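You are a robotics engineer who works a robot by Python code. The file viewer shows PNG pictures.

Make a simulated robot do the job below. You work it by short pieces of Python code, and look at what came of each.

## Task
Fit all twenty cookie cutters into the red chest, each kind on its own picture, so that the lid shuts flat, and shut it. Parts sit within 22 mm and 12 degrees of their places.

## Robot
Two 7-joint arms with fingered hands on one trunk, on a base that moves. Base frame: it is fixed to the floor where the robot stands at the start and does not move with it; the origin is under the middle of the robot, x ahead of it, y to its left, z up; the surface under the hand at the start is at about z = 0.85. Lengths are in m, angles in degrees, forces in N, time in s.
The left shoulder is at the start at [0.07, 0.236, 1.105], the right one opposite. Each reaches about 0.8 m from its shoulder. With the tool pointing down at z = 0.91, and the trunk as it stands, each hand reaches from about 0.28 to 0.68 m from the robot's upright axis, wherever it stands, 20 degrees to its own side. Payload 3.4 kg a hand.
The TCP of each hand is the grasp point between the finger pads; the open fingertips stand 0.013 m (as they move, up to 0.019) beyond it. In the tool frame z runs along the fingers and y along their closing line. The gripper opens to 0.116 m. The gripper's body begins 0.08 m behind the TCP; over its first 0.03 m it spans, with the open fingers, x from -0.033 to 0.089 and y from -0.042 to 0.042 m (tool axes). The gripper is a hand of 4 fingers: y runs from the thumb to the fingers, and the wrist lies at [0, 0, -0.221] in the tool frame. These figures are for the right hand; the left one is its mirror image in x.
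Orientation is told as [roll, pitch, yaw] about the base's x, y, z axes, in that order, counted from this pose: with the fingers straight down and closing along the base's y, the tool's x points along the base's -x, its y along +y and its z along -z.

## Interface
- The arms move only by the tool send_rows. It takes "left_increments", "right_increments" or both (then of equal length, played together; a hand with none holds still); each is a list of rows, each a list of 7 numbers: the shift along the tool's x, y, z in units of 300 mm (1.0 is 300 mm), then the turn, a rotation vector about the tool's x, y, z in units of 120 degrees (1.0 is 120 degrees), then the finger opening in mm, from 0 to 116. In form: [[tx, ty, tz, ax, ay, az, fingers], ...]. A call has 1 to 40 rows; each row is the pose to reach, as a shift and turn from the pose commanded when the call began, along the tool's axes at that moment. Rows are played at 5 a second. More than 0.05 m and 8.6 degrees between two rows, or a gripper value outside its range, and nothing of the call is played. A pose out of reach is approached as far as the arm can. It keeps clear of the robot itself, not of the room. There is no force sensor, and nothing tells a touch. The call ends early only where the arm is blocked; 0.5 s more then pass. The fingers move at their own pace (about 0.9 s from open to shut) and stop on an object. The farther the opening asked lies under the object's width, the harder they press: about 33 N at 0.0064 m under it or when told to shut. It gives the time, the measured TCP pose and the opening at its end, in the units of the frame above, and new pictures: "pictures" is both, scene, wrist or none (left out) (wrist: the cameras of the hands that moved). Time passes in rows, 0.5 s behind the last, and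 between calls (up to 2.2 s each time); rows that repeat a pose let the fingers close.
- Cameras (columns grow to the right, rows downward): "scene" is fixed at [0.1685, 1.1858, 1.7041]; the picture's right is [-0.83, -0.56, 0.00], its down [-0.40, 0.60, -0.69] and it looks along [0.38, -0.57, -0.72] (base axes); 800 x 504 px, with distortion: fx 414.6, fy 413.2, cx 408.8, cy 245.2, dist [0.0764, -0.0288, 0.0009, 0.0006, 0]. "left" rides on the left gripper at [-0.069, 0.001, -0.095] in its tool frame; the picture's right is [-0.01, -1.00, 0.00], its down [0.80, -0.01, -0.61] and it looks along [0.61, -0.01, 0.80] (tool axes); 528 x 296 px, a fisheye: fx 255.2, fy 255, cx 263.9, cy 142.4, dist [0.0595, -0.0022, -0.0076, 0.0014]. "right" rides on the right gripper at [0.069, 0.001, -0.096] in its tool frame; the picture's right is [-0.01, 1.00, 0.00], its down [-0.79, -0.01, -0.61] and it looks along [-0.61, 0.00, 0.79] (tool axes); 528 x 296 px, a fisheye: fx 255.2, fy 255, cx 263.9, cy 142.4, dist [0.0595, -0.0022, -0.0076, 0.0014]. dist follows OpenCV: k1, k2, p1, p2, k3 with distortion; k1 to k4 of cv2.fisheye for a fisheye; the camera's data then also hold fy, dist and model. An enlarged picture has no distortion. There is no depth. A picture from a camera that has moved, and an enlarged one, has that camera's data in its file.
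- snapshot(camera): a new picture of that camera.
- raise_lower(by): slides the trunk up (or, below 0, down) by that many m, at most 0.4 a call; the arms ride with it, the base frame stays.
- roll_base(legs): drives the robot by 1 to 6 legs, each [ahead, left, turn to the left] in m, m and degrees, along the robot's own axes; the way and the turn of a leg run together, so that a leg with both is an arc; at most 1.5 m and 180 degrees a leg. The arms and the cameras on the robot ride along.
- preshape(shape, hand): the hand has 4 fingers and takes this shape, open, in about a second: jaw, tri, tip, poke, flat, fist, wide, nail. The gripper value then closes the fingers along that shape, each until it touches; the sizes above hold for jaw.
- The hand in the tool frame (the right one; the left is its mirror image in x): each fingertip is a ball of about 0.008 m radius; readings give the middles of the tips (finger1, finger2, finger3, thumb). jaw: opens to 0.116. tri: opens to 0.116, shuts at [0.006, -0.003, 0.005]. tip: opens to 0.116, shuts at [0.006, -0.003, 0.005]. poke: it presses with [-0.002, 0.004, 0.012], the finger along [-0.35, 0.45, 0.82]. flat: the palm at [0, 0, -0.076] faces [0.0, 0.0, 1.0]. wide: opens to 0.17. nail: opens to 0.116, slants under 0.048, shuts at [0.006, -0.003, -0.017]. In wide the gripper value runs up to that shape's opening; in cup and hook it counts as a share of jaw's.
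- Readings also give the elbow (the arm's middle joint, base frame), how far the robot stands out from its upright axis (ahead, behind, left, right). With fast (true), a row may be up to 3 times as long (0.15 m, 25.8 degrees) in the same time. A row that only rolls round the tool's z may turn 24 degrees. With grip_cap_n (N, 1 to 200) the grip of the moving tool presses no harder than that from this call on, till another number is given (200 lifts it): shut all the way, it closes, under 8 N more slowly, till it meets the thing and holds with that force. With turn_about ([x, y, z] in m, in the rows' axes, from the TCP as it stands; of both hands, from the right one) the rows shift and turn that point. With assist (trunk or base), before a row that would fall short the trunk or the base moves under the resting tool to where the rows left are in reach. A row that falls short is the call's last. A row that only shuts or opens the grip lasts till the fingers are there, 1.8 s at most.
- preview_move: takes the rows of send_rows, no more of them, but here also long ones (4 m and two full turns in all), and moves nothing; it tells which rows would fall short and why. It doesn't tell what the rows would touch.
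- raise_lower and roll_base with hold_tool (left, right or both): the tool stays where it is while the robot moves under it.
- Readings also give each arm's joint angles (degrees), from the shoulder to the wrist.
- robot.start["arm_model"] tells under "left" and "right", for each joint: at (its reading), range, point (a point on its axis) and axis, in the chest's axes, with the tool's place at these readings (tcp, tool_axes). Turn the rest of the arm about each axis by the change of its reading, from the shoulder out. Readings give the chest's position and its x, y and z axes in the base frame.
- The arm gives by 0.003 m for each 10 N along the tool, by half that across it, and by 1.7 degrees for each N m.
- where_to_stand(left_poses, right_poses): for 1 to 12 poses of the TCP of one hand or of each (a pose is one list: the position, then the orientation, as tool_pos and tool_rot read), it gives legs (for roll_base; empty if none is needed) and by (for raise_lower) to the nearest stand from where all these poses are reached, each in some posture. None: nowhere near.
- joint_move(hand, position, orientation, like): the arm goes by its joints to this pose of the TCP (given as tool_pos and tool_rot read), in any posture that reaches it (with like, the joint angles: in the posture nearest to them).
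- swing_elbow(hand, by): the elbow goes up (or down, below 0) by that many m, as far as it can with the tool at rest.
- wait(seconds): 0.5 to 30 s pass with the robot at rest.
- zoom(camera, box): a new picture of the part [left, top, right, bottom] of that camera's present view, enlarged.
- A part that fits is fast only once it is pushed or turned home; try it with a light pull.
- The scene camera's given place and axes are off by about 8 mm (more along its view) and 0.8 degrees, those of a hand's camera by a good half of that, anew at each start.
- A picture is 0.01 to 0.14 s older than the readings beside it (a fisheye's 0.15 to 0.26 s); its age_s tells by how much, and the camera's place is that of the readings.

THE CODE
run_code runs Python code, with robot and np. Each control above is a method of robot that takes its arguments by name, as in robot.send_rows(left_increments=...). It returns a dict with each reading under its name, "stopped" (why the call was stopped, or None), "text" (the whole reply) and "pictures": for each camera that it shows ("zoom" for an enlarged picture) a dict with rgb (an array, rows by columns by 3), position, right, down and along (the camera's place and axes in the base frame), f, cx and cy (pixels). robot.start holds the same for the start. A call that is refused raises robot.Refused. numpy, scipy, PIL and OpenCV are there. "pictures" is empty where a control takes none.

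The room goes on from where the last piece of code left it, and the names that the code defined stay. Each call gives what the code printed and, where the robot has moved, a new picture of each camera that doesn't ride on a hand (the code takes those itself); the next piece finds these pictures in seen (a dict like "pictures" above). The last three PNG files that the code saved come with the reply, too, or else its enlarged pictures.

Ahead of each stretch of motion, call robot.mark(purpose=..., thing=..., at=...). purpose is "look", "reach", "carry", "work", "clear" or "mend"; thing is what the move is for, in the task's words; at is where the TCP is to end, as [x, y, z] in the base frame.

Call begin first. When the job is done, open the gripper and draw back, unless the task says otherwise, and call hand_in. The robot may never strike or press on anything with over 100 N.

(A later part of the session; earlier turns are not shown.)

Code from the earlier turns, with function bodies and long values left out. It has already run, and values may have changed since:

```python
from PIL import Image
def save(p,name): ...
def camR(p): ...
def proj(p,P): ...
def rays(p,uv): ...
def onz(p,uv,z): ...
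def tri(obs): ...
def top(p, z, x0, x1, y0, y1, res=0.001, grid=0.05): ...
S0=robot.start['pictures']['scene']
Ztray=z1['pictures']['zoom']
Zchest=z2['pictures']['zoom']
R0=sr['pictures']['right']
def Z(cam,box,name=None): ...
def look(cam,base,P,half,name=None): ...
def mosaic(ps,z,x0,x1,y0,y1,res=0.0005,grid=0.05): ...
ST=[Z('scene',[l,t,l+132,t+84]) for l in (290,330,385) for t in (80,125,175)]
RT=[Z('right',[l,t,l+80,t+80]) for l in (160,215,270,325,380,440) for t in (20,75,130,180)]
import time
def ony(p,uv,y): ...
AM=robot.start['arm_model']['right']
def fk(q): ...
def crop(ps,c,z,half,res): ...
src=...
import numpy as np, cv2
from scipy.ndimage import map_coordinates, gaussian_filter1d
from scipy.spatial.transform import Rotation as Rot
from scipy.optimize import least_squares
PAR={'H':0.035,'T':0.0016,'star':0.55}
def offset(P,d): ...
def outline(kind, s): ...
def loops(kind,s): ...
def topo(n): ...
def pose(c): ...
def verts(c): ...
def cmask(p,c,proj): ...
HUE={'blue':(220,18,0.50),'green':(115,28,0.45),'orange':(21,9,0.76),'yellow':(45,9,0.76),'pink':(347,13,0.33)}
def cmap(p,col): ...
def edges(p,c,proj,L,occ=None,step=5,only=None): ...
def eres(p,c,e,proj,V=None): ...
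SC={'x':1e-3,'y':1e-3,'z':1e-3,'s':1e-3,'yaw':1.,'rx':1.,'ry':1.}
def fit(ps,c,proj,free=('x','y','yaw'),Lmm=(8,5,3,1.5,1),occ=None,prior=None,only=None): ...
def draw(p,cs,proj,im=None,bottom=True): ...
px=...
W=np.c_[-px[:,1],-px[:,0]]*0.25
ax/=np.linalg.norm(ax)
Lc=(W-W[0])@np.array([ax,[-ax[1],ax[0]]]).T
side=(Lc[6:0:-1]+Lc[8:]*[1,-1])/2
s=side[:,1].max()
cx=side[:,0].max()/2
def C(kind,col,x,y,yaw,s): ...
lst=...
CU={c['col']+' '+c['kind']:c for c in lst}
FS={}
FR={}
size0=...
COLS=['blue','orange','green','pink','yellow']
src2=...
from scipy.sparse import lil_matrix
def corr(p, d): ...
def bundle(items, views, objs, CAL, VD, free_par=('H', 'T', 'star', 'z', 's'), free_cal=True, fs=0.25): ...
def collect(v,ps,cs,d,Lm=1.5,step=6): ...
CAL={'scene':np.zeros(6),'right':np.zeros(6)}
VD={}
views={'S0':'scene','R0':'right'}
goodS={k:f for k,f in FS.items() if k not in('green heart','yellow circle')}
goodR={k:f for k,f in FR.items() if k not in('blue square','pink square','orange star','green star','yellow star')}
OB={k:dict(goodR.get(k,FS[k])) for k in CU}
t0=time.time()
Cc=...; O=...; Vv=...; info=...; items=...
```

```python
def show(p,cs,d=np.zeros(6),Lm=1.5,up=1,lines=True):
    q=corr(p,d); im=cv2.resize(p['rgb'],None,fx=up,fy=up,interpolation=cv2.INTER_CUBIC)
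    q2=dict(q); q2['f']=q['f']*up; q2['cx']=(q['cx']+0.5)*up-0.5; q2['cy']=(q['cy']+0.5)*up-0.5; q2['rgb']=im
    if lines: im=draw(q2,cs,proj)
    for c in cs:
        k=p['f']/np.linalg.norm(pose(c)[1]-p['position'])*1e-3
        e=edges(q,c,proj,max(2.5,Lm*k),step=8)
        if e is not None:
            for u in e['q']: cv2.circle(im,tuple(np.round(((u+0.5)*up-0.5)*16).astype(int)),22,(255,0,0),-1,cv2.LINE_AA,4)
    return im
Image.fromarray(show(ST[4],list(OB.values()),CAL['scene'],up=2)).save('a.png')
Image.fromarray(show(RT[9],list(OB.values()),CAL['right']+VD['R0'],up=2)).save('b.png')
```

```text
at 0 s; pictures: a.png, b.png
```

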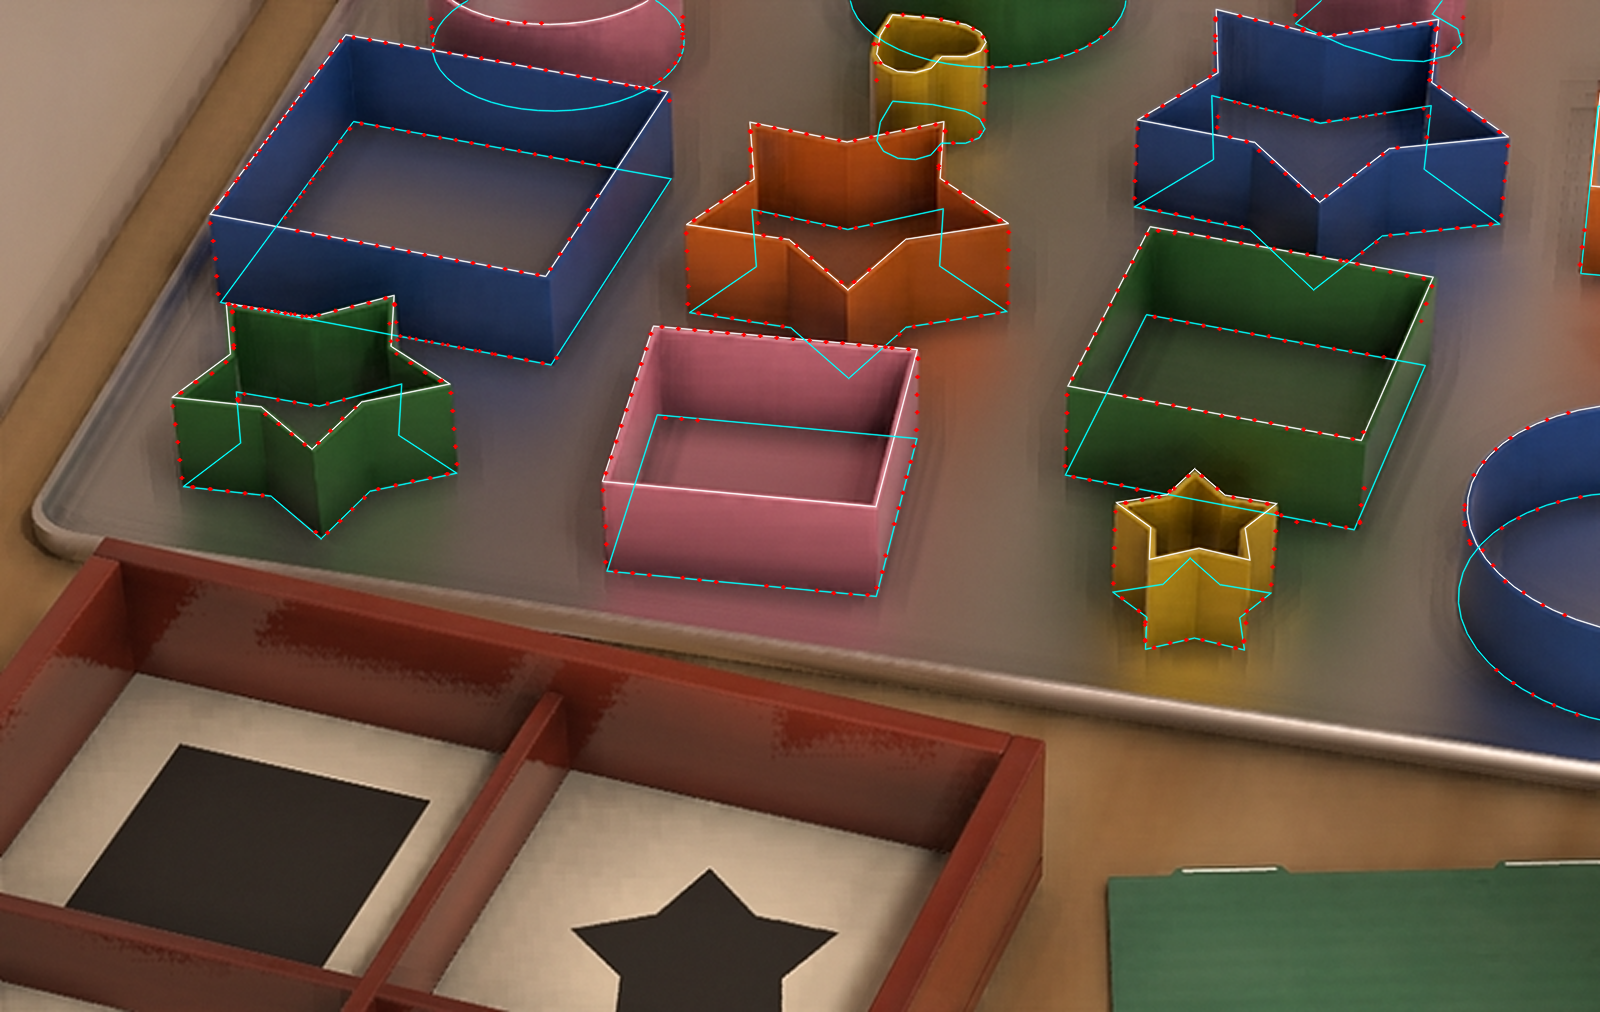

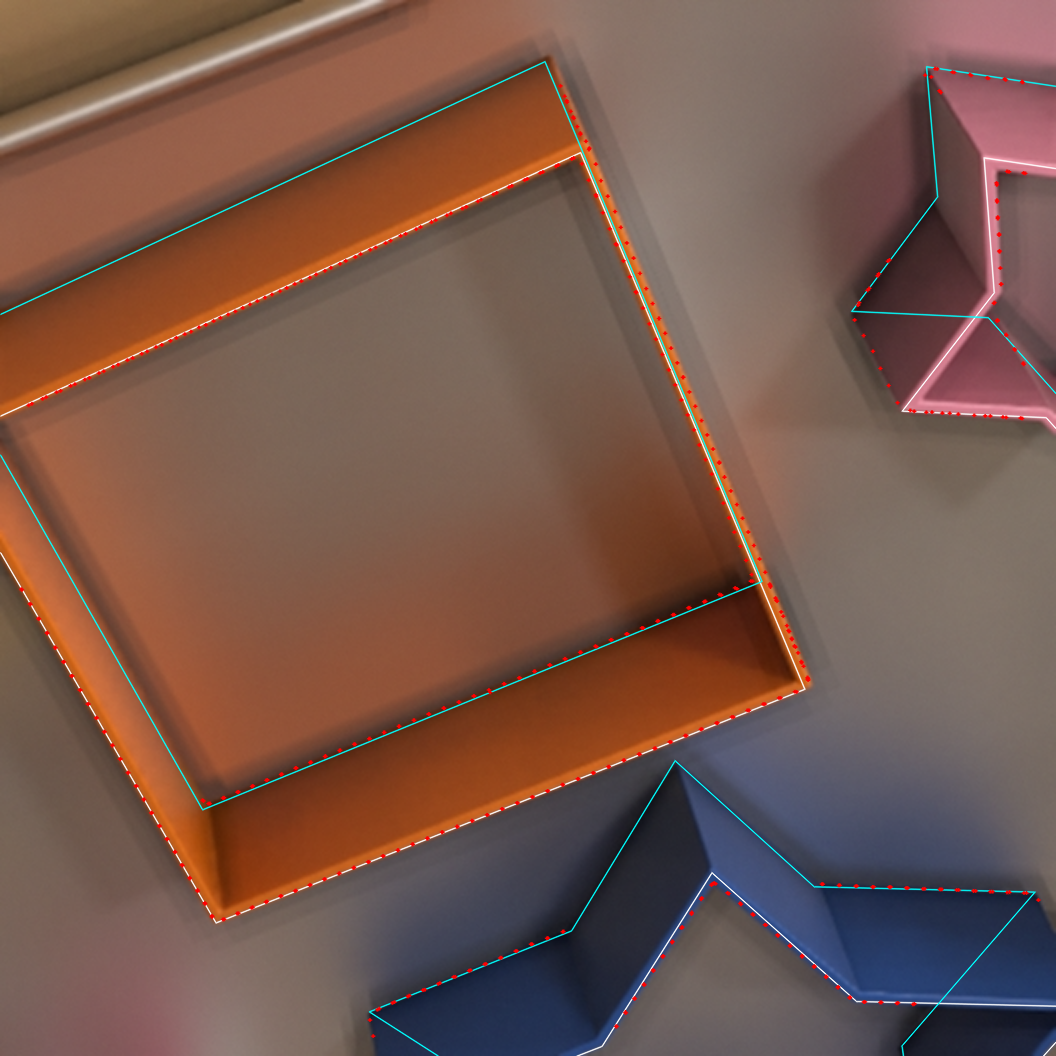

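```python
src=src.replace("    if only=='top': E=E[:2*n]\n","""    cam=np.asarray(p['position']); up=V[0]-V[2*n]
    def facing(o,sg):
        A=V[o:o+n]; nn=sg*np.cross(np.roll(A,-1,0)-A,up); return ((cam-A)*nn).sum(1)>0
    fo=facing(0,1); fi=facing(n,-1)
    sil=np.r_[~fo,~fi,fo,fi,fo!=np.roll(fo,1),fi!=np.roll(fi,1)]
    if only=='top': sil[2*n:]=False
    E=E[sil]
""")
open('fitlib.py','w').write(src); P_=PAR; exec(src); PAR.update(P_); PAR['T']=0.0016; PAR['H']=0.029
for it in range(3):
    items=collect('S0',ST,OB,CAL['scene'],1.5)+collect('R0',RT,OB,CAL['right']+VD['R0'],1.5)
    O,Cc,Vv,info=bundle(items,views,OB,CAL,VD,free_par=('H','T','star','z','s','heart'),fs=0.4 if it==0 else 0.25); OB.update(O); CAL.update(Cc); VD.update(Vv)
    print(info,{k:v.round(2) for k,v in CAL.items()},{k:np.round(v,4) for k,v in PAR.items()})
for k,f in OB.items(): print('%-14s %.4f %.4f %.4f %6.1f s%.2f'%(k,f['x'],f['y'],f['z'],f['yaw'],f['s']*1e3))
```

```text
{'right': array([2.95, 2.74, 3.57, 0.12, 0.16, 0.17]), 'scene': array([4.26, 3.87, 6.97, 0.04, 0.13, 0.14]), 'g': array([0.19, 0.08, 0.23, 3.9 ]), 'cost': 0.0317} {'scene': array([-2.34,  1.77,  6.03,  0.04, -0.07, -0.81]), 'right': array([-0.4 ,  0.07, -2.16,  0.16, -0.09,  0.32])} {'H': np.float64(0.0292), 'T': np.float64(0.0014), 'star': np.float64(0.5953), 'heart': array([ 0.6957, -0.92  ,  0.9217,  0.3577,  0.8971,  0.6628,  0.7028,
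        0.8997,  0.3798,  1.001 ,  0.0336,  0.9203, -0.4535,  0.5476])}
{'right': array([2.95, 2.72, 3.56, 0.11, 0.15, 0.17]), 'scene': array([4.19, 3.82, 6.91, 0.03, 0.13, 0.13]), 'g': array([0.17, 0.06, 0.15, 3.88]), 'cost': 0.0436} {'scene': array([-5.21,  0.94,  7.42,  0.05,  0.05, -0.66]), 'right': array([-0.17, -0.49, -3.17,  0.19, -0.2 ,  0.45])} {'H': np.float64(0.0293), 'T': np.float64(0.0014), 'star': np.float64(0.5971), 'heart': array([ 0.6974, -0.9209,  0.9219,  0.3569,  0.8956,  0.6603,  0.7038,
        0.898 ,  0.3801,  1.0017,  0.0329,  0.921 , -0.4536,  0.5488])}
{'right': array([2.95, 2.72, 3.56, 0.11, 0.15, 0.17]), 'scene': array([4.19, 3.82, 6.91, 0.03, 0.13, 0.13]), 'g': array([0.17, 0.06, 0.15, 3.88]), 'cost': 0.0421} {'scene': array([-5.19,  0.9 ,  7.43,  0.05,  0.05, -0.65]), 'right': array([-0.19, -0.51, -3.18,  0.19, -0.2 ,  0.45])} {'H': np.float64(0.0293), 'T': np.float64(0.0014), 'star': np.float64(0.5973), 'heart': array([ 0.6976, -0.9218,  0.9217,  0.3569,  0.8953,  0.6585,  0.7048,
        0.8966,  0.3805,  1.0021,  0.0329,  0.9212, -0.4537,  0.5494])}
blue circle    0.6479 0.1360 0.8520    2.2 s54.97
orange circle  0.9084 -0.1853 0.8520   -4.6 s50.06
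green circle   0.9827 -0.0278 0.8520    3.5 s45.09
pink circle    1.0779 0.0765 0.8520  -10.7 s40.57
yellow circle  0.7639 -0.1624 0.8520   -8.2 s35.28
blue square    1.0361 0.1843 0.8520   17.3 s52.99
orange square  0.7242 -0.0606 0.8520   26.3 s48.09
green square   0.7881 0.1245 0.8520   17.3 s43.16
pink square    0.8794 0.2385 0.8520   26.3 s38.27
yellow square  1.1515 -0.1122 0.8520   17.2 s33.06
blue star      0.8371 0.0060 0.8520  -23.8 s58.81
orange star    0.9240 0.1341 0.8520  -18.7 s49.86
green star     0.9980 0.2926 0.8520  -13.8 s41.08
pink star      0.6847 0.0376 0.8520   11.1 s32.17
yellow star    0.7530 0.2102 0.8520   16.2 s23.32
blue heart     1.0107 -0.1326 0.8520  -28.8 s55.82
orange heart   1.1196 -0.0114 0.8520  -95.4 s46.38
green heart    0.7971 -0.2473 0.8520  -70.9 s37.13
pink heart     0.8732 -0.0870 0.8520 -137.7 s27.90
yellow heart   0.9562 0.0495 0.8520  157.1 s17.79
at 0 s; pictures: none, as the robot has not moved
```

```python
S0c=corr(S0,CAL['scene']); R0c=corr(R0,CAL['right']+VD['R0'])
def mp(px,off=0): return [1.05-px[1]*0.0006,0.68-(px[0]-off)*0.0006,0.856]
prs={'star tip1':((440,408),(1139,408)),'star tip2':((395,463),(1096,465)),'div cross':((361,358),(959,360)),'rim NE':((544,56),(1085,40)),'rim SE':((660,506),(1221,504)),'heart notch':((186,277),(884,285)),
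'div N end':((307,150),(903,149))}
for k,(a,b) in prs.items():
    X,e=tri([(S0c,proj(S0,mp(a))),(R0c,proj(R0,mp(b,717)))]); print(k,X.round(4),np.round(e,4))
Zc=corr(Zchest,CAL['scene'])
for z in (0.897,0.90,0.903):
    P=onz(Zc,[(290,50),(682,133),(535,417),(87,319)],z); print(z,P.round(4).tolist(),np.linalg.norm(P-np.roll(P,1,0),axis=1).round(4))
print(onz(Zc,[(100,375),(530,487)],0.851).round(4))
zz=Z('scene',[295,200,365,255],'a.png'); zz2=Z('scene',[355,175,425,255],'b.png'); zz3=Z('left',[0,20,100,140],'c.png')
```

```text
star tip1 [0.8059 0.4235 0.8589] [0.0002 0.0002]
star tip2 [0.7726 0.4501 0.8589] [0.0002 0.0002]
div cross [0.8151 0.4923 0.8838] [0. 0.]
rim NE [0.977  0.4009 0.8963] [0.0002 0.0002]
rim SE [0.7243 0.3306 0.8959] [0.0004 0.0004]
heart notch [0.8813 0.5759 0.8588] [0.0001 0.0001]
div N end [0.935  0.524  0.8825] [0.0001 0.0001]
0.897 [[0.9752, 0.4033, 0.897], [0.7236, 0.3305, 0.897], [0.654, 0.5759, 0.897], [0.9027, 0.6569, 0.897]] [0.2637 0.2619 0.2551 0.2615]
0.9 [[0.9722, 0.4063, 0.9], [0.7216, 0.3337, 0.9], [0.6523, 0.5781, 0.9], [0.9, 0.6588, 0.9]] [0.2627 0.2609 0.2541 0.2606]
0.903 [[0.9692, 0.4092, 0.903], [0.7195, 0.3369, 0.903], [0.6505, 0.5804, 0.903], [0.8973, 0.6608, 0.903]] [0.2617 0.2599 0.2532 0.2596]
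[[0.9052 0.6559 0.851 ]
 [0.6523 0.585  0.851 ]]
at 0 s; pictures: a.png, b.png, c.png
```

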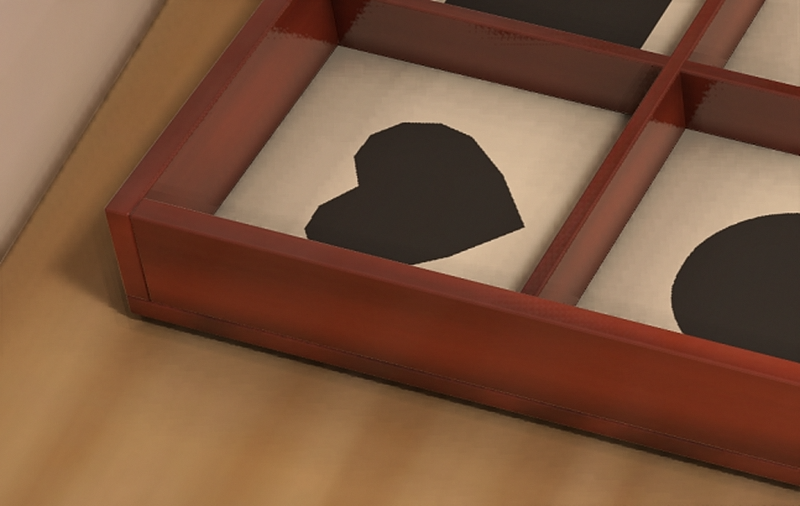

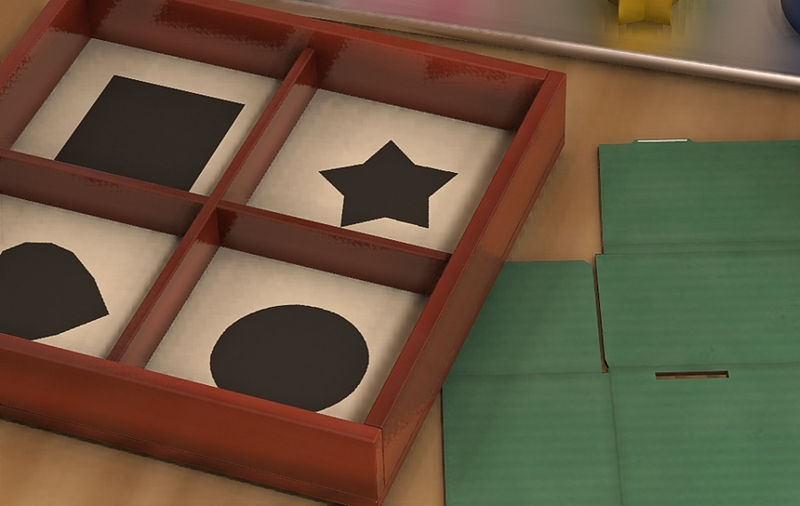

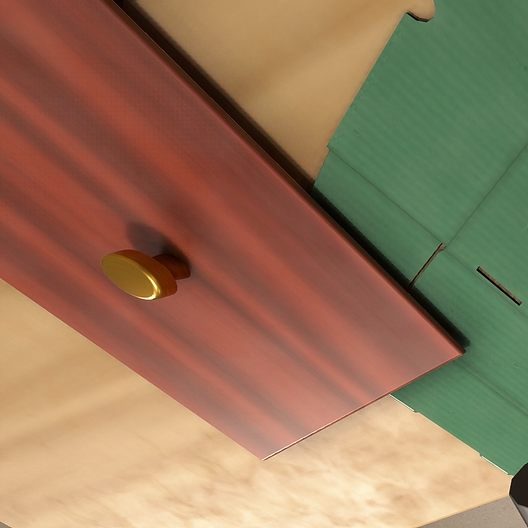

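```python
R00=np.diag([-1.,1,-1])
def rpy2R(r): return Rot.from_euler('xyz',r,degrees=True).as_matrix()@R00
def R2rpy(R): return Rot.from_matrix(R@R00).as_euler('xyz',degrees=True)
ST_={'last':robot.start}; LOG=[]
def cur():
    r=ST_['last']; return np.array(r['right_tool_pos'],float),rpy2R(r['right_tool_rot'])
def mkrows(poses,p0,R0_):
    rows=[]
    for p,R,g in poses:
        rows.append([*(R0_.T@(np.asarray(p)-p0)/0.3),*(np.degrees(Rot.from_matrix(R0_.T@R).as_rotvec())/120),float(g)])
    return [[float(v) for v in r] for r in rows]
p0,Rr=cur(); sh=np.array([0.069,-0.237,1.105])
for d in (0.56,0.57,0.575,0.58):
    poses=[(sh+[0.5*0.9,-0.5*0.436,-0.1],rpy2R([0,0,0]),116),(sh+[d*0.8,-d*0.6,-0.215],rpy2R([0,0,0]),116)]
    r=robot.preview_move(right_increments=mkrows(poses,p0,Rr)); print(d,r['text'].replace('\n',' | '))
print(r.keys())
def ik(p,R,q0,w=None,swivel=None):
    lo,hi=np.array(AM['range']).T
    def f(q):
        a,B,pts=fk(q); r=[(a-p)*1000,np.degrees(Rot.from_matrix(B.T@R).as_rotvec())*5,(q-q0)*(0.003 if w is None else w)]
        return np.concatenate(r)
    o=least_squares(f,np.clip(q0,lo+1e-3,hi-1e-3),bounds=(lo,hi)); return o.x,np.linalg.norm(o.fun[:6]),fk(o.x)[2][3]
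rng=np.random.default_rng(0); lo,hi=np.array(AM['range']).T
tp=np.array([0.0665-0.108,-0.237-0.551,0.88-1.105])
sol=[]
for i in range(40):
    q,e,el=ik(tp,rpy2R([0,0,-90]),rng.uniform(lo,hi))
    if e<0.5: sol.append((np.min(np.minimum(q-lo,hi-q)[[0,1,2,4,5,6]]),q,el))
for m,q,el in sorted(sol,key=lambda s:-s[0]): print(round(m),q.round(0),el.round(3))
```

```text
0.56 every row is in reach | right fingertips at the last pose, as now bent (base frame): [[0.495, -0.508, 0.885], [0.533, -0.508, 0.885], [0.533, -0.64, 0.885], [0.495, -0.64, 0.885]]
0.57 every row is in reach | right fingertips at the last pose, as now bent (base frame): [[0.503, -0.514, 0.885], [0.541, -0.514, 0.885], [0.541, -0.646, 0.885], [0.503, -0.646, 0.885]]
0.575 every row is in reach | right fingertips at the last pose, as now bent (base frame): [[0.507, -0.517, 0.885], [0.545, -0.517, 0.885], [0.545, -0.649, 0.885], [0.507, -0.649, 0.885]]
0.58 every row is in reach | right fingertips at the last pose, as now bent (base frame): [[0.511, -0.52, 0.885], [0.549, -0.52, 0.885], [0.549, -0.652, 0.885], [0.511, -0.652, 0.885]]
dict_keys(['stopped', 'text', 'every row is in reach', 'right fingertips at the last pose, as now bent (base frame)', 'pictures'])
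33 [136.  78.  68.  40.  66.  82.  62.] [ 0.079 -0.51   0.029]
31 [ 139.   78.   67.   40. -115.  -81. -118.] [ 0.079 -0.51   0.031]
31 [123.  79.  74.  40.  73.  84.  61.] [ 0.083 -0.511  0.02 ]
30 [117.  79.  77.  40.  76.  85.  60.] [ 0.084 -0.511  0.016]
30 [  45.  117. -113.   40.  -25.   72.   87.] [-0.014 -0.492  0.064]
27 [100.  80.  86.  40.  85.  88.  60.] [ 0.086 -0.511  0.006]
26 [  95.   80.   88.   40.  -93.  -89. -120.] [ 0.086 -0.511  0.003]
25 [  -5.  107. -122.   40.   37.   74.   68.] [ 0.056 -0.506  0.057]
25 [   4.  109. -122.   40.   27.   73.   70.] [ 0.046 -0.504  0.063]
24 [78. 80. 97. 40. 95. 91. 60.] [ 0.086 -0.511 -0.008]
23 [  75.   80.   99.   40.  -84.  -92. -120.] [ 0.086 -0.511 -0.01 ]
23 [  71.   79.  101.   40.  -82.  -92. -120.] [ 0.086 -0.511 -0.012]
18 [105. 122. -83.  40.  69. -97. -83.] [-0.05  -0.484 -0.029]
14 [ 117.  121.  -77.   40.   53. -101.  -86.] [-0.04  -0.486 -0.047]
13 [   2.  108. -122.   40. -151.  -73. -110.] [ 0.049 -0.504  0.062]
9 [ -49.   61.  110.   40. -148.  106.   89.] [-0.021 -0.49  -0.063]
9 [ 132.  118.  -70.   40. -149.  106.   89.] [-0.019 -0.49  -0.065]
6 [164.  75.  59.  40.  46.  76.  65.] [ 0.065 -0.508  0.05 ]
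0 [170.  74.  59.  40.  41.  75.  66.] [ 0.061 -0.507  0.054]
0 [ -66.   59.  102.   40.   57. -100.  -85.] [-0.043 -0.486 -0.043]
0 [  14.  111. -121.   40. -164.  -71. -106.] [ 0.034 -0.502  0.068]
0 [ -66.   59.  102.   40. -123.  100.   95.] [-0.043 -0.486 -0.043]
0 [ -66.   59.  102.   40.   57. -100.  -85.] [-0.043 -0.486 -0.043]
0 [ -66.   59.  102.   40.   57. -100.  -85.] [-0.043 -0.486 -0.043]
0 [ -66.   59.  102.   40.   57. -100.  -85.] [-0.043 -0.486 -0.043]
0 [ -66.   59.  102.   40. -123.  100.   95.] [-0.043 -0.486 -0.043]
0 [ -38.   63.  114.   40. -164.  108.   84.] [-0.003 -0.493 -0.071]
0 [  14.  111. -121.   40. -164.  -71. -106.] [ 0.034 -0.502  0.068]
at 0 s; pictures: scene
```

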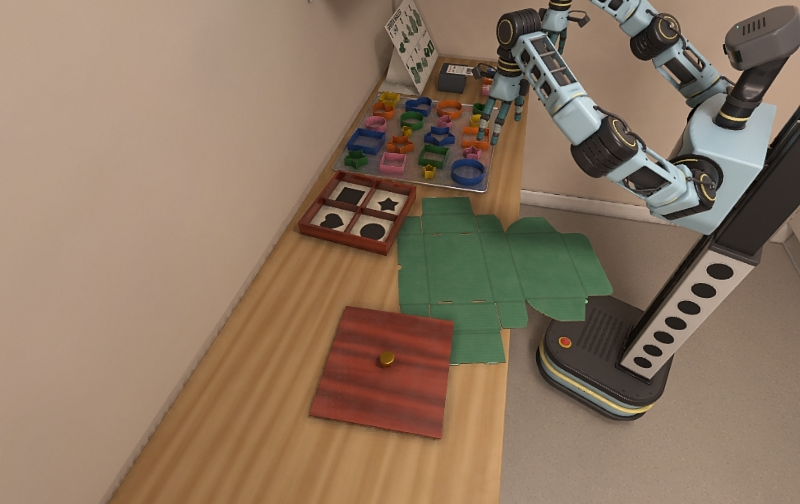

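```python
TH=21.0
def uv_(x,y): c,s=np.cos(np.radians(TH)),np.sin(np.radians(TH)); return np.array([c*x+s*y,-s*x+c*y])
def xy_(u,v): c,s=np.cos(np.radians(TH)),np.sin(np.radians(TH)); return np.array([c*u-s*v,s*u+c*v])
for k,f in OB.items(): print('%-14s'%k,uv_(f['x'],f['y']).round(3),round(f['yaw']-TH,1))
CH=dict(x=0.815,y=0.492,yaw=16.0,zf=0.859)
def comp(kind):
    a={'star':(-1,-1),'circle':(-1,1),'square':(1,-1),'heart':(1,1)}[kind]; c,s=np.cos(np.radians(CH['yaw'])),np.sin(np.radians(CH['yaw']))
    d=0.0628*np.array(a); return np.array([CH['x']+c*d[0]-s*d[1],CH['y']+s*d[0]+c*d[1]])
for k in ('star','circle','square','heart'): print(k,uv_(*comp(k)).round(3))
def emu(u,v,z,yc,vs,ur=0.24): return (np.array([v-(vs-0.0665),-(u-ur),z]),rpy2R([0,0,yc-90]),116)
poses=[(np.array([0.4,-0.6,1.05]),rpy2R([0,0,-45]),116),emu(1.03,-0.517,0.95,0,-0.40),emu(1.03,-0.517,0.88,0,-0.40),emu(1.03,-0.517,0.95,0,-0.40),emu(1.0,0.09,0.95,0,0.02),emu(1.0,0.09,0.88,0,0.02),emu(1.0,0.09,0.95,0,0.02),emu(.78,-0.39,0.95,0,0.02),emu(.78,-0.39,0.88,0,0.02),emu(.78,-0.39,0.95,0,0.02),emu(1.01,0.21,0.95,0,0.02),emu(.65,-0.42,0.95,0,0.02),emu(.65,-0.21,0.88,0,0.02)]
r=robot.preview_move(right_increments=mkrows(poses,p0,Rr)); print(r['text'])
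```

```text
blue circle    [ 0.654 -0.105] -18.8
orange circle  [ 0.782 -0.498] -25.6
green circle   [ 0.907 -0.378] -17.5
pink circle    [ 1.034 -0.315] -31.7
yellow circle  [ 0.655 -0.425] -29.2
blue square    [ 1.033 -0.199] -3.7
orange square  [ 0.654 -0.316] 5.3
green square   [ 0.78  -0.166] -3.7
pink square    [ 0.906 -0.092] 5.3
yellow square  [ 1.035 -0.517] -3.8
blue star      [ 0.784 -0.294] -44.8
orange star    [ 0.911 -0.206] -39.7
green star     [ 1.037 -0.085] -34.8
pink star      [ 0.653 -0.21 ] -9.9
yellow star    [ 0.778 -0.074] -4.8
blue heart     [ 0.896 -0.486] -49.8
orange heart   [ 1.041 -0.412] -116.4
green heart    [ 0.656 -0.517] -91.9
pink heart     [ 0.784 -0.394] -158.7
yellow heart   [ 0.91  -0.296] 136.1
star [0.869 0.11 ]
circle [0.88  0.235]
square [0.994 0.099]
heart [1.005 0.224]
right hand would fall short: row 2, 3, 4, 5, 6, 7, 8, 9, 10, 11, 12, 13 (row 2: joint 1, 6 at its end (1 is at the shoulder); short by 0.449 m and 41.0 degrees; another posture of the arm reaches the last pose; with assist the robot looks for a place from which the rows are in reach)
right fingertips at the last pose, as now bent (base frame): [[-0.1, -0.392, 0.873], [-0.1, -0.43, 0.873], [-0.232, -0.43, 0.872], [-0.232, -0.392, 0.872]]
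at 0 s; pictures: scene
```

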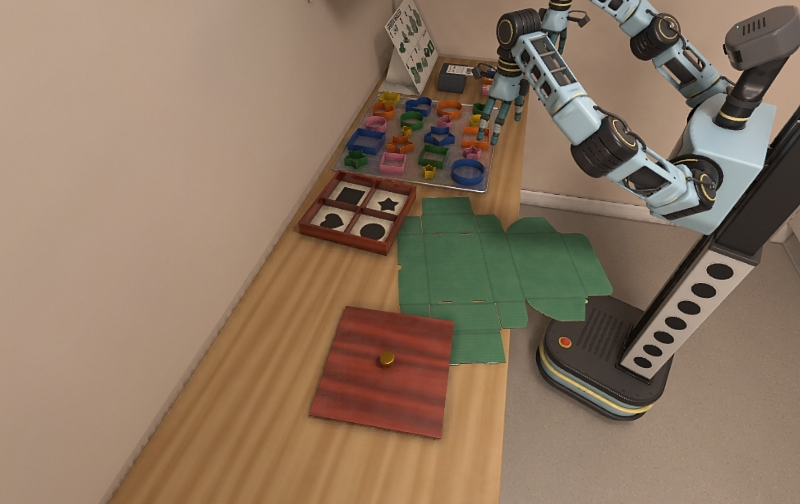

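```python
def note(r):
    ST_['last']=r; LOG.append({k:v for k,v in r.items() if k not in('pictures','text')})
    x,y,h=r['robot x, y, heading']
    print('t=%.1f'%r['time_s'],'stop',r['stopped'],'| tcp',r['right_tool_pos'],r['right_tool_rot'],'gap',r['right_finger_gap'],'| q',r['right_joint angles'],'| base uv',uv_(x,y).round(4),h,'chest z',r['chest position'][2])
    return r
def leg_to(u,v,h):
    x,y,h0=ST_['last']['robot x, y, heading']; d=xy_(u,v)-[x,y]; th=np.radians(h-h0); a=-np.radians(h0)-th/2
    d=np.array([[np.cos(a),-np.sin(a)],[np.sin(a),np.cos(a)]])@d/np.sinc(th/2/np.pi)
    return [round(float(d[0]),4),round(float(d[1]),4),round(float(h-h0),2)]
leg=leg_to(0.15,-0.467,111.0); print(leg)
robot.mark(purpose='reach',thing='yellow square cookie cutter',at=[1.1515,-0.1122,0.88])
r=note(robot.roll_base(legs=[leg])); print(r['text'])
L1=robot.snapshot(camera='left')['pictures']['left']; R1=robot.snapshot(camera='right')['pictures']['right']
Image.fromarray(np.vstack([cv2.resize(L1['rgb'],None,fx=2,fy=2),cv2.resize(R1['rgb'],None,fx=2,fy=2)])).save('a.png')
```

```text
[-0.1636, -0.5523, 111.1]
t=5.2 stop None | tcp [0.2224, 0.1812, 1.1763] [-0.1, 0.1, 111.5] gap 0.1161 | q [125.6, 0.5, -109.5, 23.6, 121.7, -115.2, -65.9] | base uv [ 0.1521 -0.4653] 111.4 chest z 1.1049
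time_s: 5.2
left_tool_pos: [-0.1517, -0.0244, 1.1676]
left_tool_rot: [-0.1, 0.1, 111.5]
left_finger_gap: 0.116
left_shape: jaw
left_fingertips: [[-0.0188, 0.0663, 0.0043], [0.019, 0.066, 0.0046], [0.0195, -0.0665, 0.0052], [-0.0182, -0.0659, 0.005]]
left_joint angles: [131.6, 40.5, -103.9, 65.1, -66.7, 115.3, -64.0]
left_elbow: [-0.1446, -0.3004, 1.2495]
right_tool_pos: [0.2224, 0.1812, 1.1763]
right_tool_rot: [-0.1, 0.1, 111.5]
right_finger_gap: 0.1161
right_shape: jaw
right_fingertips: [[0.019, 0.0649, 0.0052], [-0.0196, 0.0654, 0.005], [-0.019, -0.0656, 0.0044], [0.0191, -0.066, 0.0049]]
right_joint angles: [125.6, 0.5, -109.5, 23.6, 121.7, -115.2, -65.9]
right_elbow: [0.3996, -0.0258, 1.2574]
trunk travel left (down, up): [-0.612, 0.328]
robot x, y, heading: [0.3088, -0.3799, 111.4]
stands out: [0.605, 0.263, 0.461, 0.296]
chest position: [0.31, -0.377, 1.1049]
chest axes: [[-0.3669, 0.9303, -0.0034], [-0.9303, -0.3669, -0.0011], [-0.0023, 0.0027, 1.0]]
cut short: leg 1
at 5 s; pictures: scene, a.png
```

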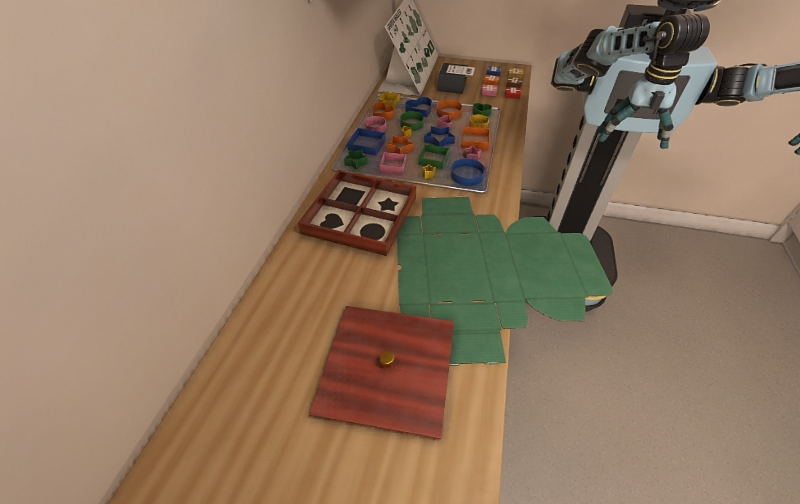

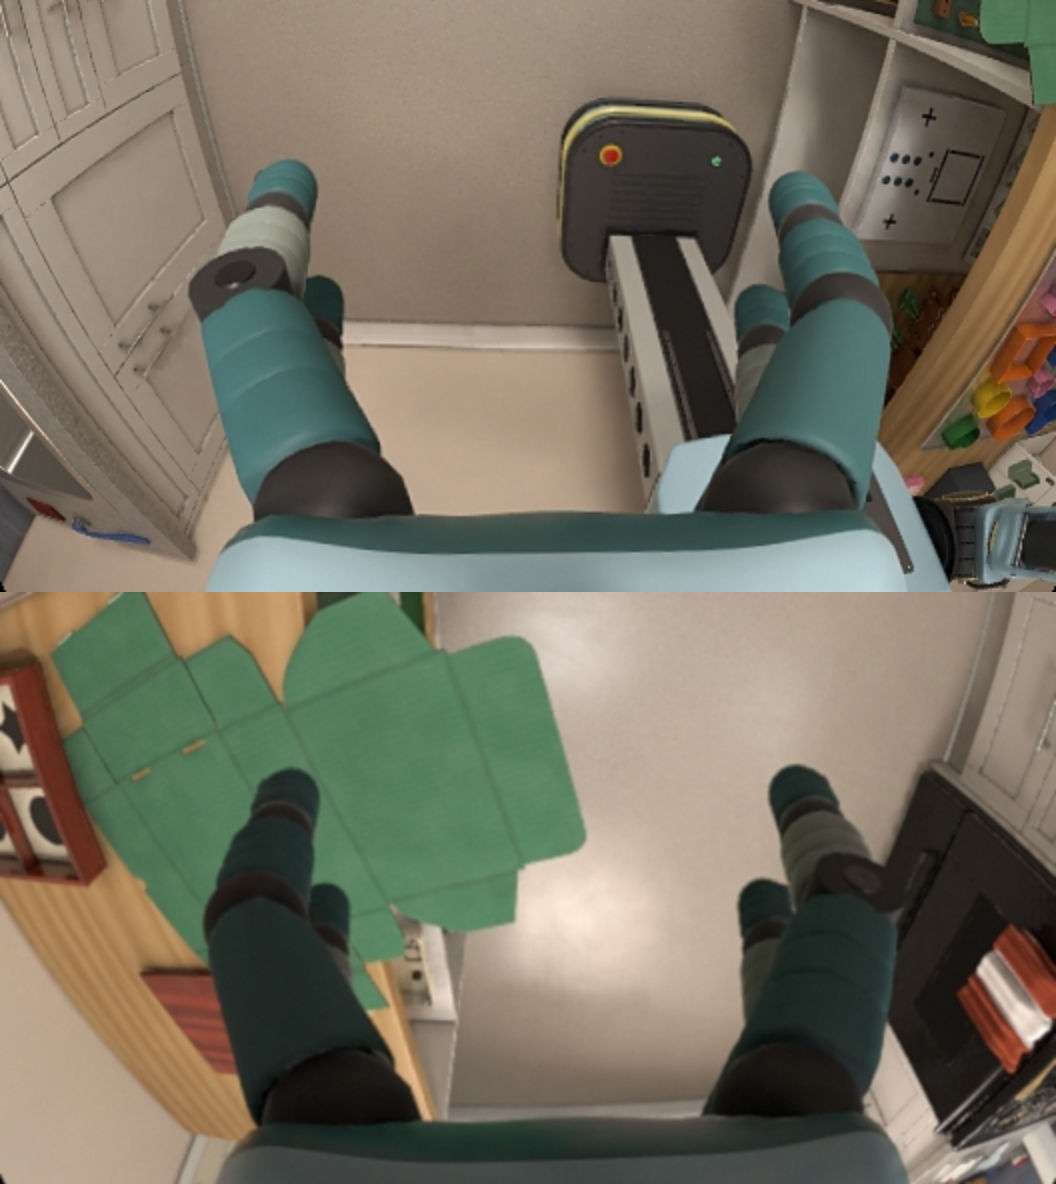

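```python
a=Z('left',[330,0,450,140],'a.png'); b=Z('left',[390,0,528,80],'b.png'); c=Z('right',[150,0,260,40],'c.png'); d_=Z('right',[170,140,260,270])
def mosaic_uv(ps,z,u0,u1,v0,v1,res,grid=0.05):
    Rz=Rot.from_euler('z',-TH,degrees=True).as_matrix(); qs=[]
    for p in ps:
        q=dict(p)
        for k in ('position','right','down','along'): q[k]=Rz@p[k]
        qs.append(q)
    return mosaic(qs,z,u0,u1,v0,v1,res,grid)
e_=Z('left',[330,90,420,180])
TT=[Z('scene',[l,t,l+132,t+84]) for l in (330,385) for t in (80,125)]
Image.fromarray(np.vstack([mosaic_uv([a,b,e_],0.0,0.25,0.65,-1.1,0.4,0.001),mosaic_uv([a,b,e_],0.224,0.25,0.65,-1.1,0.4,0.001),mosaic_uv([corr(x,CAL['right']) for x in (c,d_)],0.0,0.35,0.65,-0.1,1.4,0.001)])).save('c.png')
```

```text
at 5 s; pictures: a.png, b.png, c.png
```

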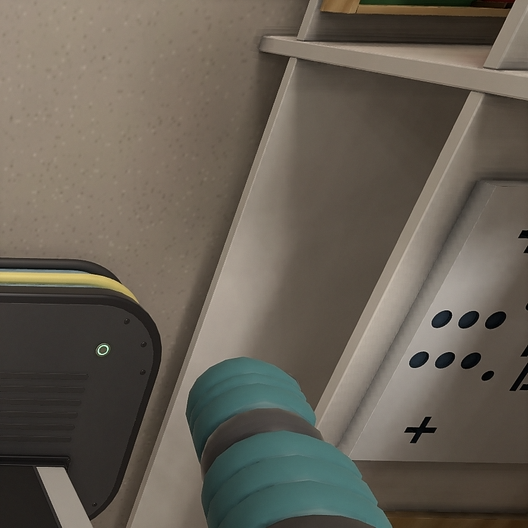

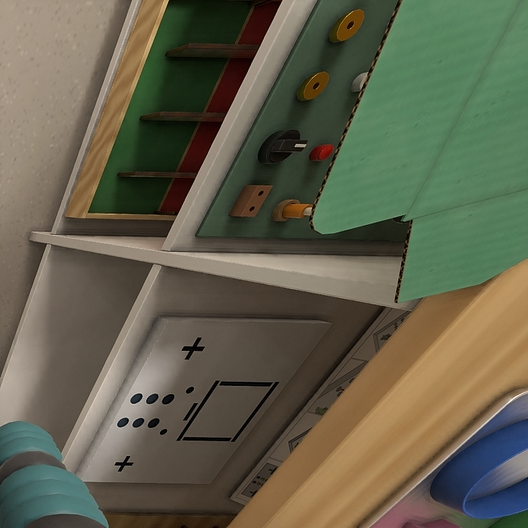

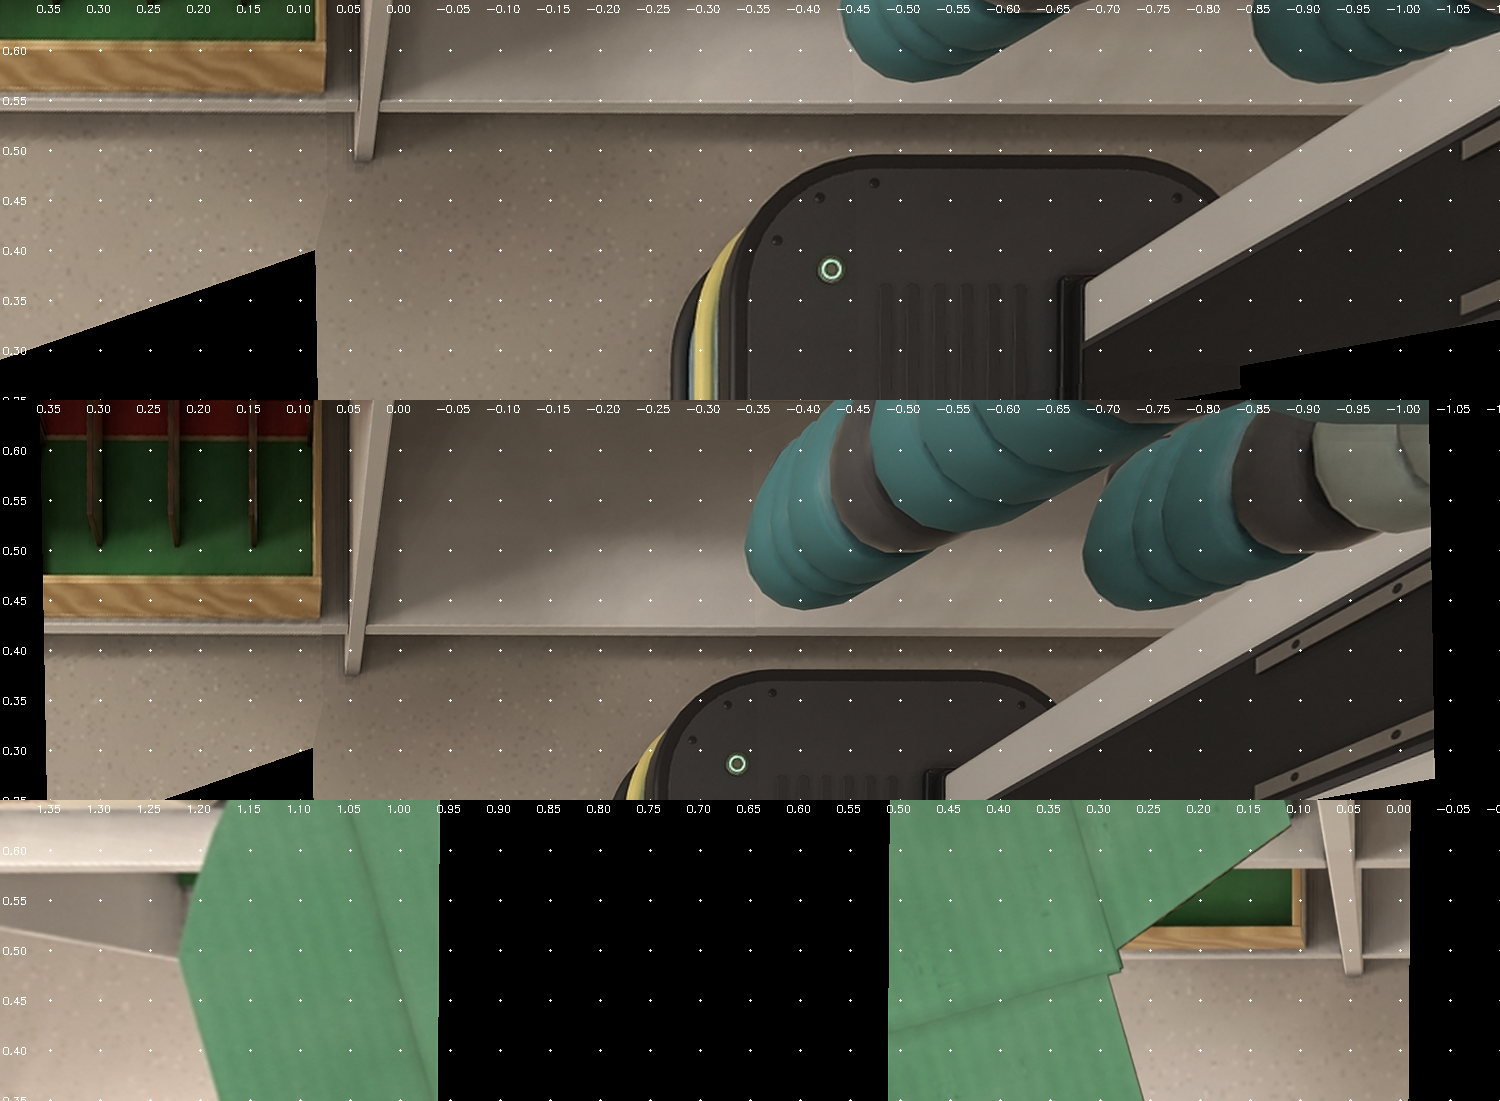

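```python
TH=21.3
zs=corr(Z('scene',[372,0,472,105],'a.png'),CAL['scene'])
save(RT[3],'b.png'); save(RT[7],'c.png')
```

```text
at 5 s; pictures: a.png, b.png, c.png
```

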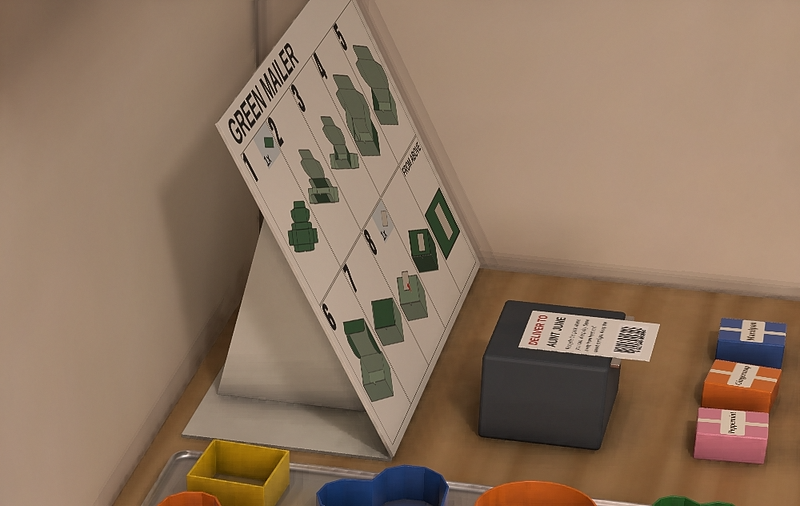

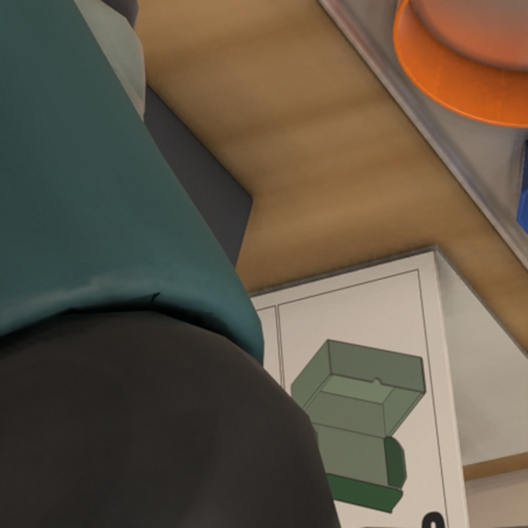

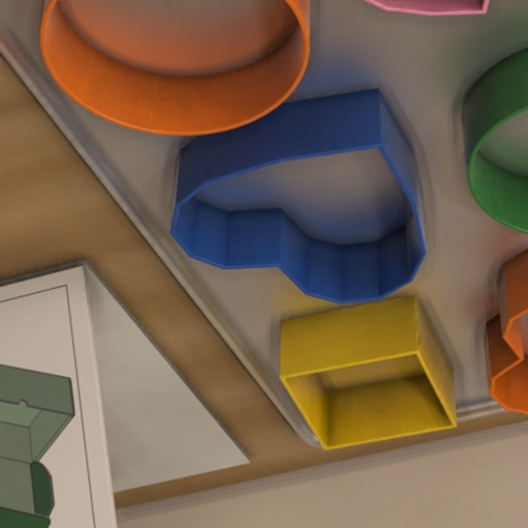

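```python
r7=corr(RT[7],CAL['right']+VD['R0'])
A=onz(zs,[[391,458],[181,434],[480,265]],0.85); print('card foot',[uv_(*a[:2]).round(3) for a in A])
print('wall',[uv_(*a[:2]).round(3) for a in onz(r7,[[120,508],[520,425]],0.85)],[uv_(*a[:2]).round(3) for a in onz(S0c,[[110,500],[297,215],[385,80]],0.85)])
n=np.cross(A[1]-A[0],[0,0,1]); d=rays(zs,[[217,122]])[0]; X=zs['position']+d*((A[0]-zs['position'])@n)/(d@n); print('card top',uv_(*X[:2]).round(3),X[2])
def tochest(p,R,base=None,cz=None):
    r=ST_['last']; x,y,h=r['robot x, y, heading'] if base is None else base; cz=r['chest position'][2] if cz is None else cz
    Rz=Rot.from_euler('z',h,degrees=True).as_matrix()
    return Rz.T@(np.asarray(p)-[x,y,cz])-[0.0025,0,0],Rz.T@R
base=[*xy_(0.235,-0.507),111.3]
for (u,v,z) in ((0.90,-0.44,1.05),(0.95,-0.48,1.0),(1.024,-0.523,0.94),(1.024,-0.523,0.875)):
    p,R=tochest([*xy_(u,v),z],rpy2R([0,0,17]),base,1.105)
    q,e,el=ik(p,R,np.array([95,60,86,60,85,88,60.]),w=np.array([.1,.003,.003,.003,.003,.003,.003])); print(q.round(0),round(e,2),el.round(3))
```

```text
card foot [array([ 0.923, -0.622]), array([ 1.11 , -0.621]), array([ 0.92, -1.04])]
wall [array([ 1.128, -0.706]), array([ 1.132, -0.477])] [array([1.133, 0.964]), array([1.125, 0.207]), array([ 1.106, -0.724])]
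card top [ 1.069 -0.621] 1.109483910143116
[ 97.  46.  60.  87.  86. 115.  50.] 0.01 [ 0.237 -0.45   0.036]
[ 95.  56.  68.  75.  92. 108.  53.] 0.0 [ 0.194 -0.48   0.023]
[ 95.  78.  72.  40. 100.  99.  67.] 0.0 [ 0.096 -0.51   0.012]
[95. 76. 90. 43. 85. 87. 65.] 0.0 [ 0.103 -0.51   0.003]
at 5 s; pictures: none, as the robot has not moved
```

```python
leg=leg_to(0.233,-0.507,111.3); print(leg)
r=note(robot.roll_base(legs=[leg])); print(r['text'][-80:])
a=Z('left',[330,0,450,140]); e_=Z('left',[330,90,420,180])
Image.fromarray(np.vstack([mosaic_uv([a,e_],0.0,0.35,0.65,-1.0,0.2,0.001),mosaic_uv([a,e_],0.224,0.3,0.6,-1.0,0.2,0.001)])).save('c.png')
q0=np.array(r['right_joint angles']); x,y,h=r['robot x, y, heading']
def toworld(pc):
    r=ST_['last']; x,y,h=r['robot x, y, heading']; w=Rot.from_euler('z',h,degrees=True).apply(pc+[0.0025,0,0])+[x,y,r['chest position'][2]]; return np.r_[uv_(*w[:2]),w[2]]
p,R=tochest([*xy_(0.88,-0.44),1.02],rpy2R([0,0,17]))
q1,e,el=ik(p,R,np.array([100,60,86,60,85,88,60.]),w=np.array([.1,.003,.003,.003,.003,.003,.003])); print(q1.round(0),e)
for t in np.linspace(0,1,11):
    a_,B,pts=fk(q0+(q1-q0)*t); print(round(t,1),toworld(a_).round(2),toworld(pts[3]).round(2),B[:,2].round(2))
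```

```text
[-0.041, -0.0833, -0.1]
t=9.4 stop stopped in leg 1: the robot was blocked (the scanner: something stands in the base's way); the commanded pose is now the measured one | tcp [0.2894, 0.1772, 1.1776] [-0.1, 0.1, 111.5] gap 0.1161 | q [125.6, 0.5, -109.5, 23.6, 121.7, -115.2, -65.9] | base uv [ 0.2077 -0.4974] 111.7 chest z 1.1049
 something stands in the base's way); the commanded pose is now the measured one
[100.  45.  65.  88.  83. 107.  49.] 0.0001261359750426485
0.0 [0.33 0.06 1.18] [ 0.42 -0.2   1.26] [ 0.01 -0.   -1.  ]
0.1 [0.25 0.11 1.21] [ 0.44 -0.2   1.25] [ 0.28  0.37 -0.88]
0.2 [0.2  0.13 1.32] [ 0.46 -0.19  1.25] [ 0.49  0.7  -0.52]
0.3 [0.21 0.12 1.47] [ 0.49 -0.19  1.25] [0.58 0.82 0.04]
0.4 [0.32 0.07 1.63] [ 0.51 -0.2   1.24] [0.52 0.61 0.6 ]
0.5 [ 0.5  -0.02  1.72] [ 0.54 -0.2   1.23] [0.31 0.13 0.94]
0.6 [ 0.72 -0.14  1.71] [ 0.57 -0.21  1.22] [ 0.01 -0.44  0.9 ]
0.7 [ 0.9  -0.28  1.58] [ 0.59 -0.22  1.2 ] [-0.29 -0.84  0.46]
0.8 [ 0.99 -0.39  1.38] [ 0.62 -0.23  1.18] [-0.44 -0.88 -0.2 ]
0.9 [ 0.97 -0.44  1.17] [ 0.64 -0.24  1.17] [-0.34 -0.53 -0.77]
1.0 [ 0.88 -0.44  1.02] [ 0.66 -0.26  1.15] [-0.  0. -1.]
at 9 s; pictures: scene, c.png
```

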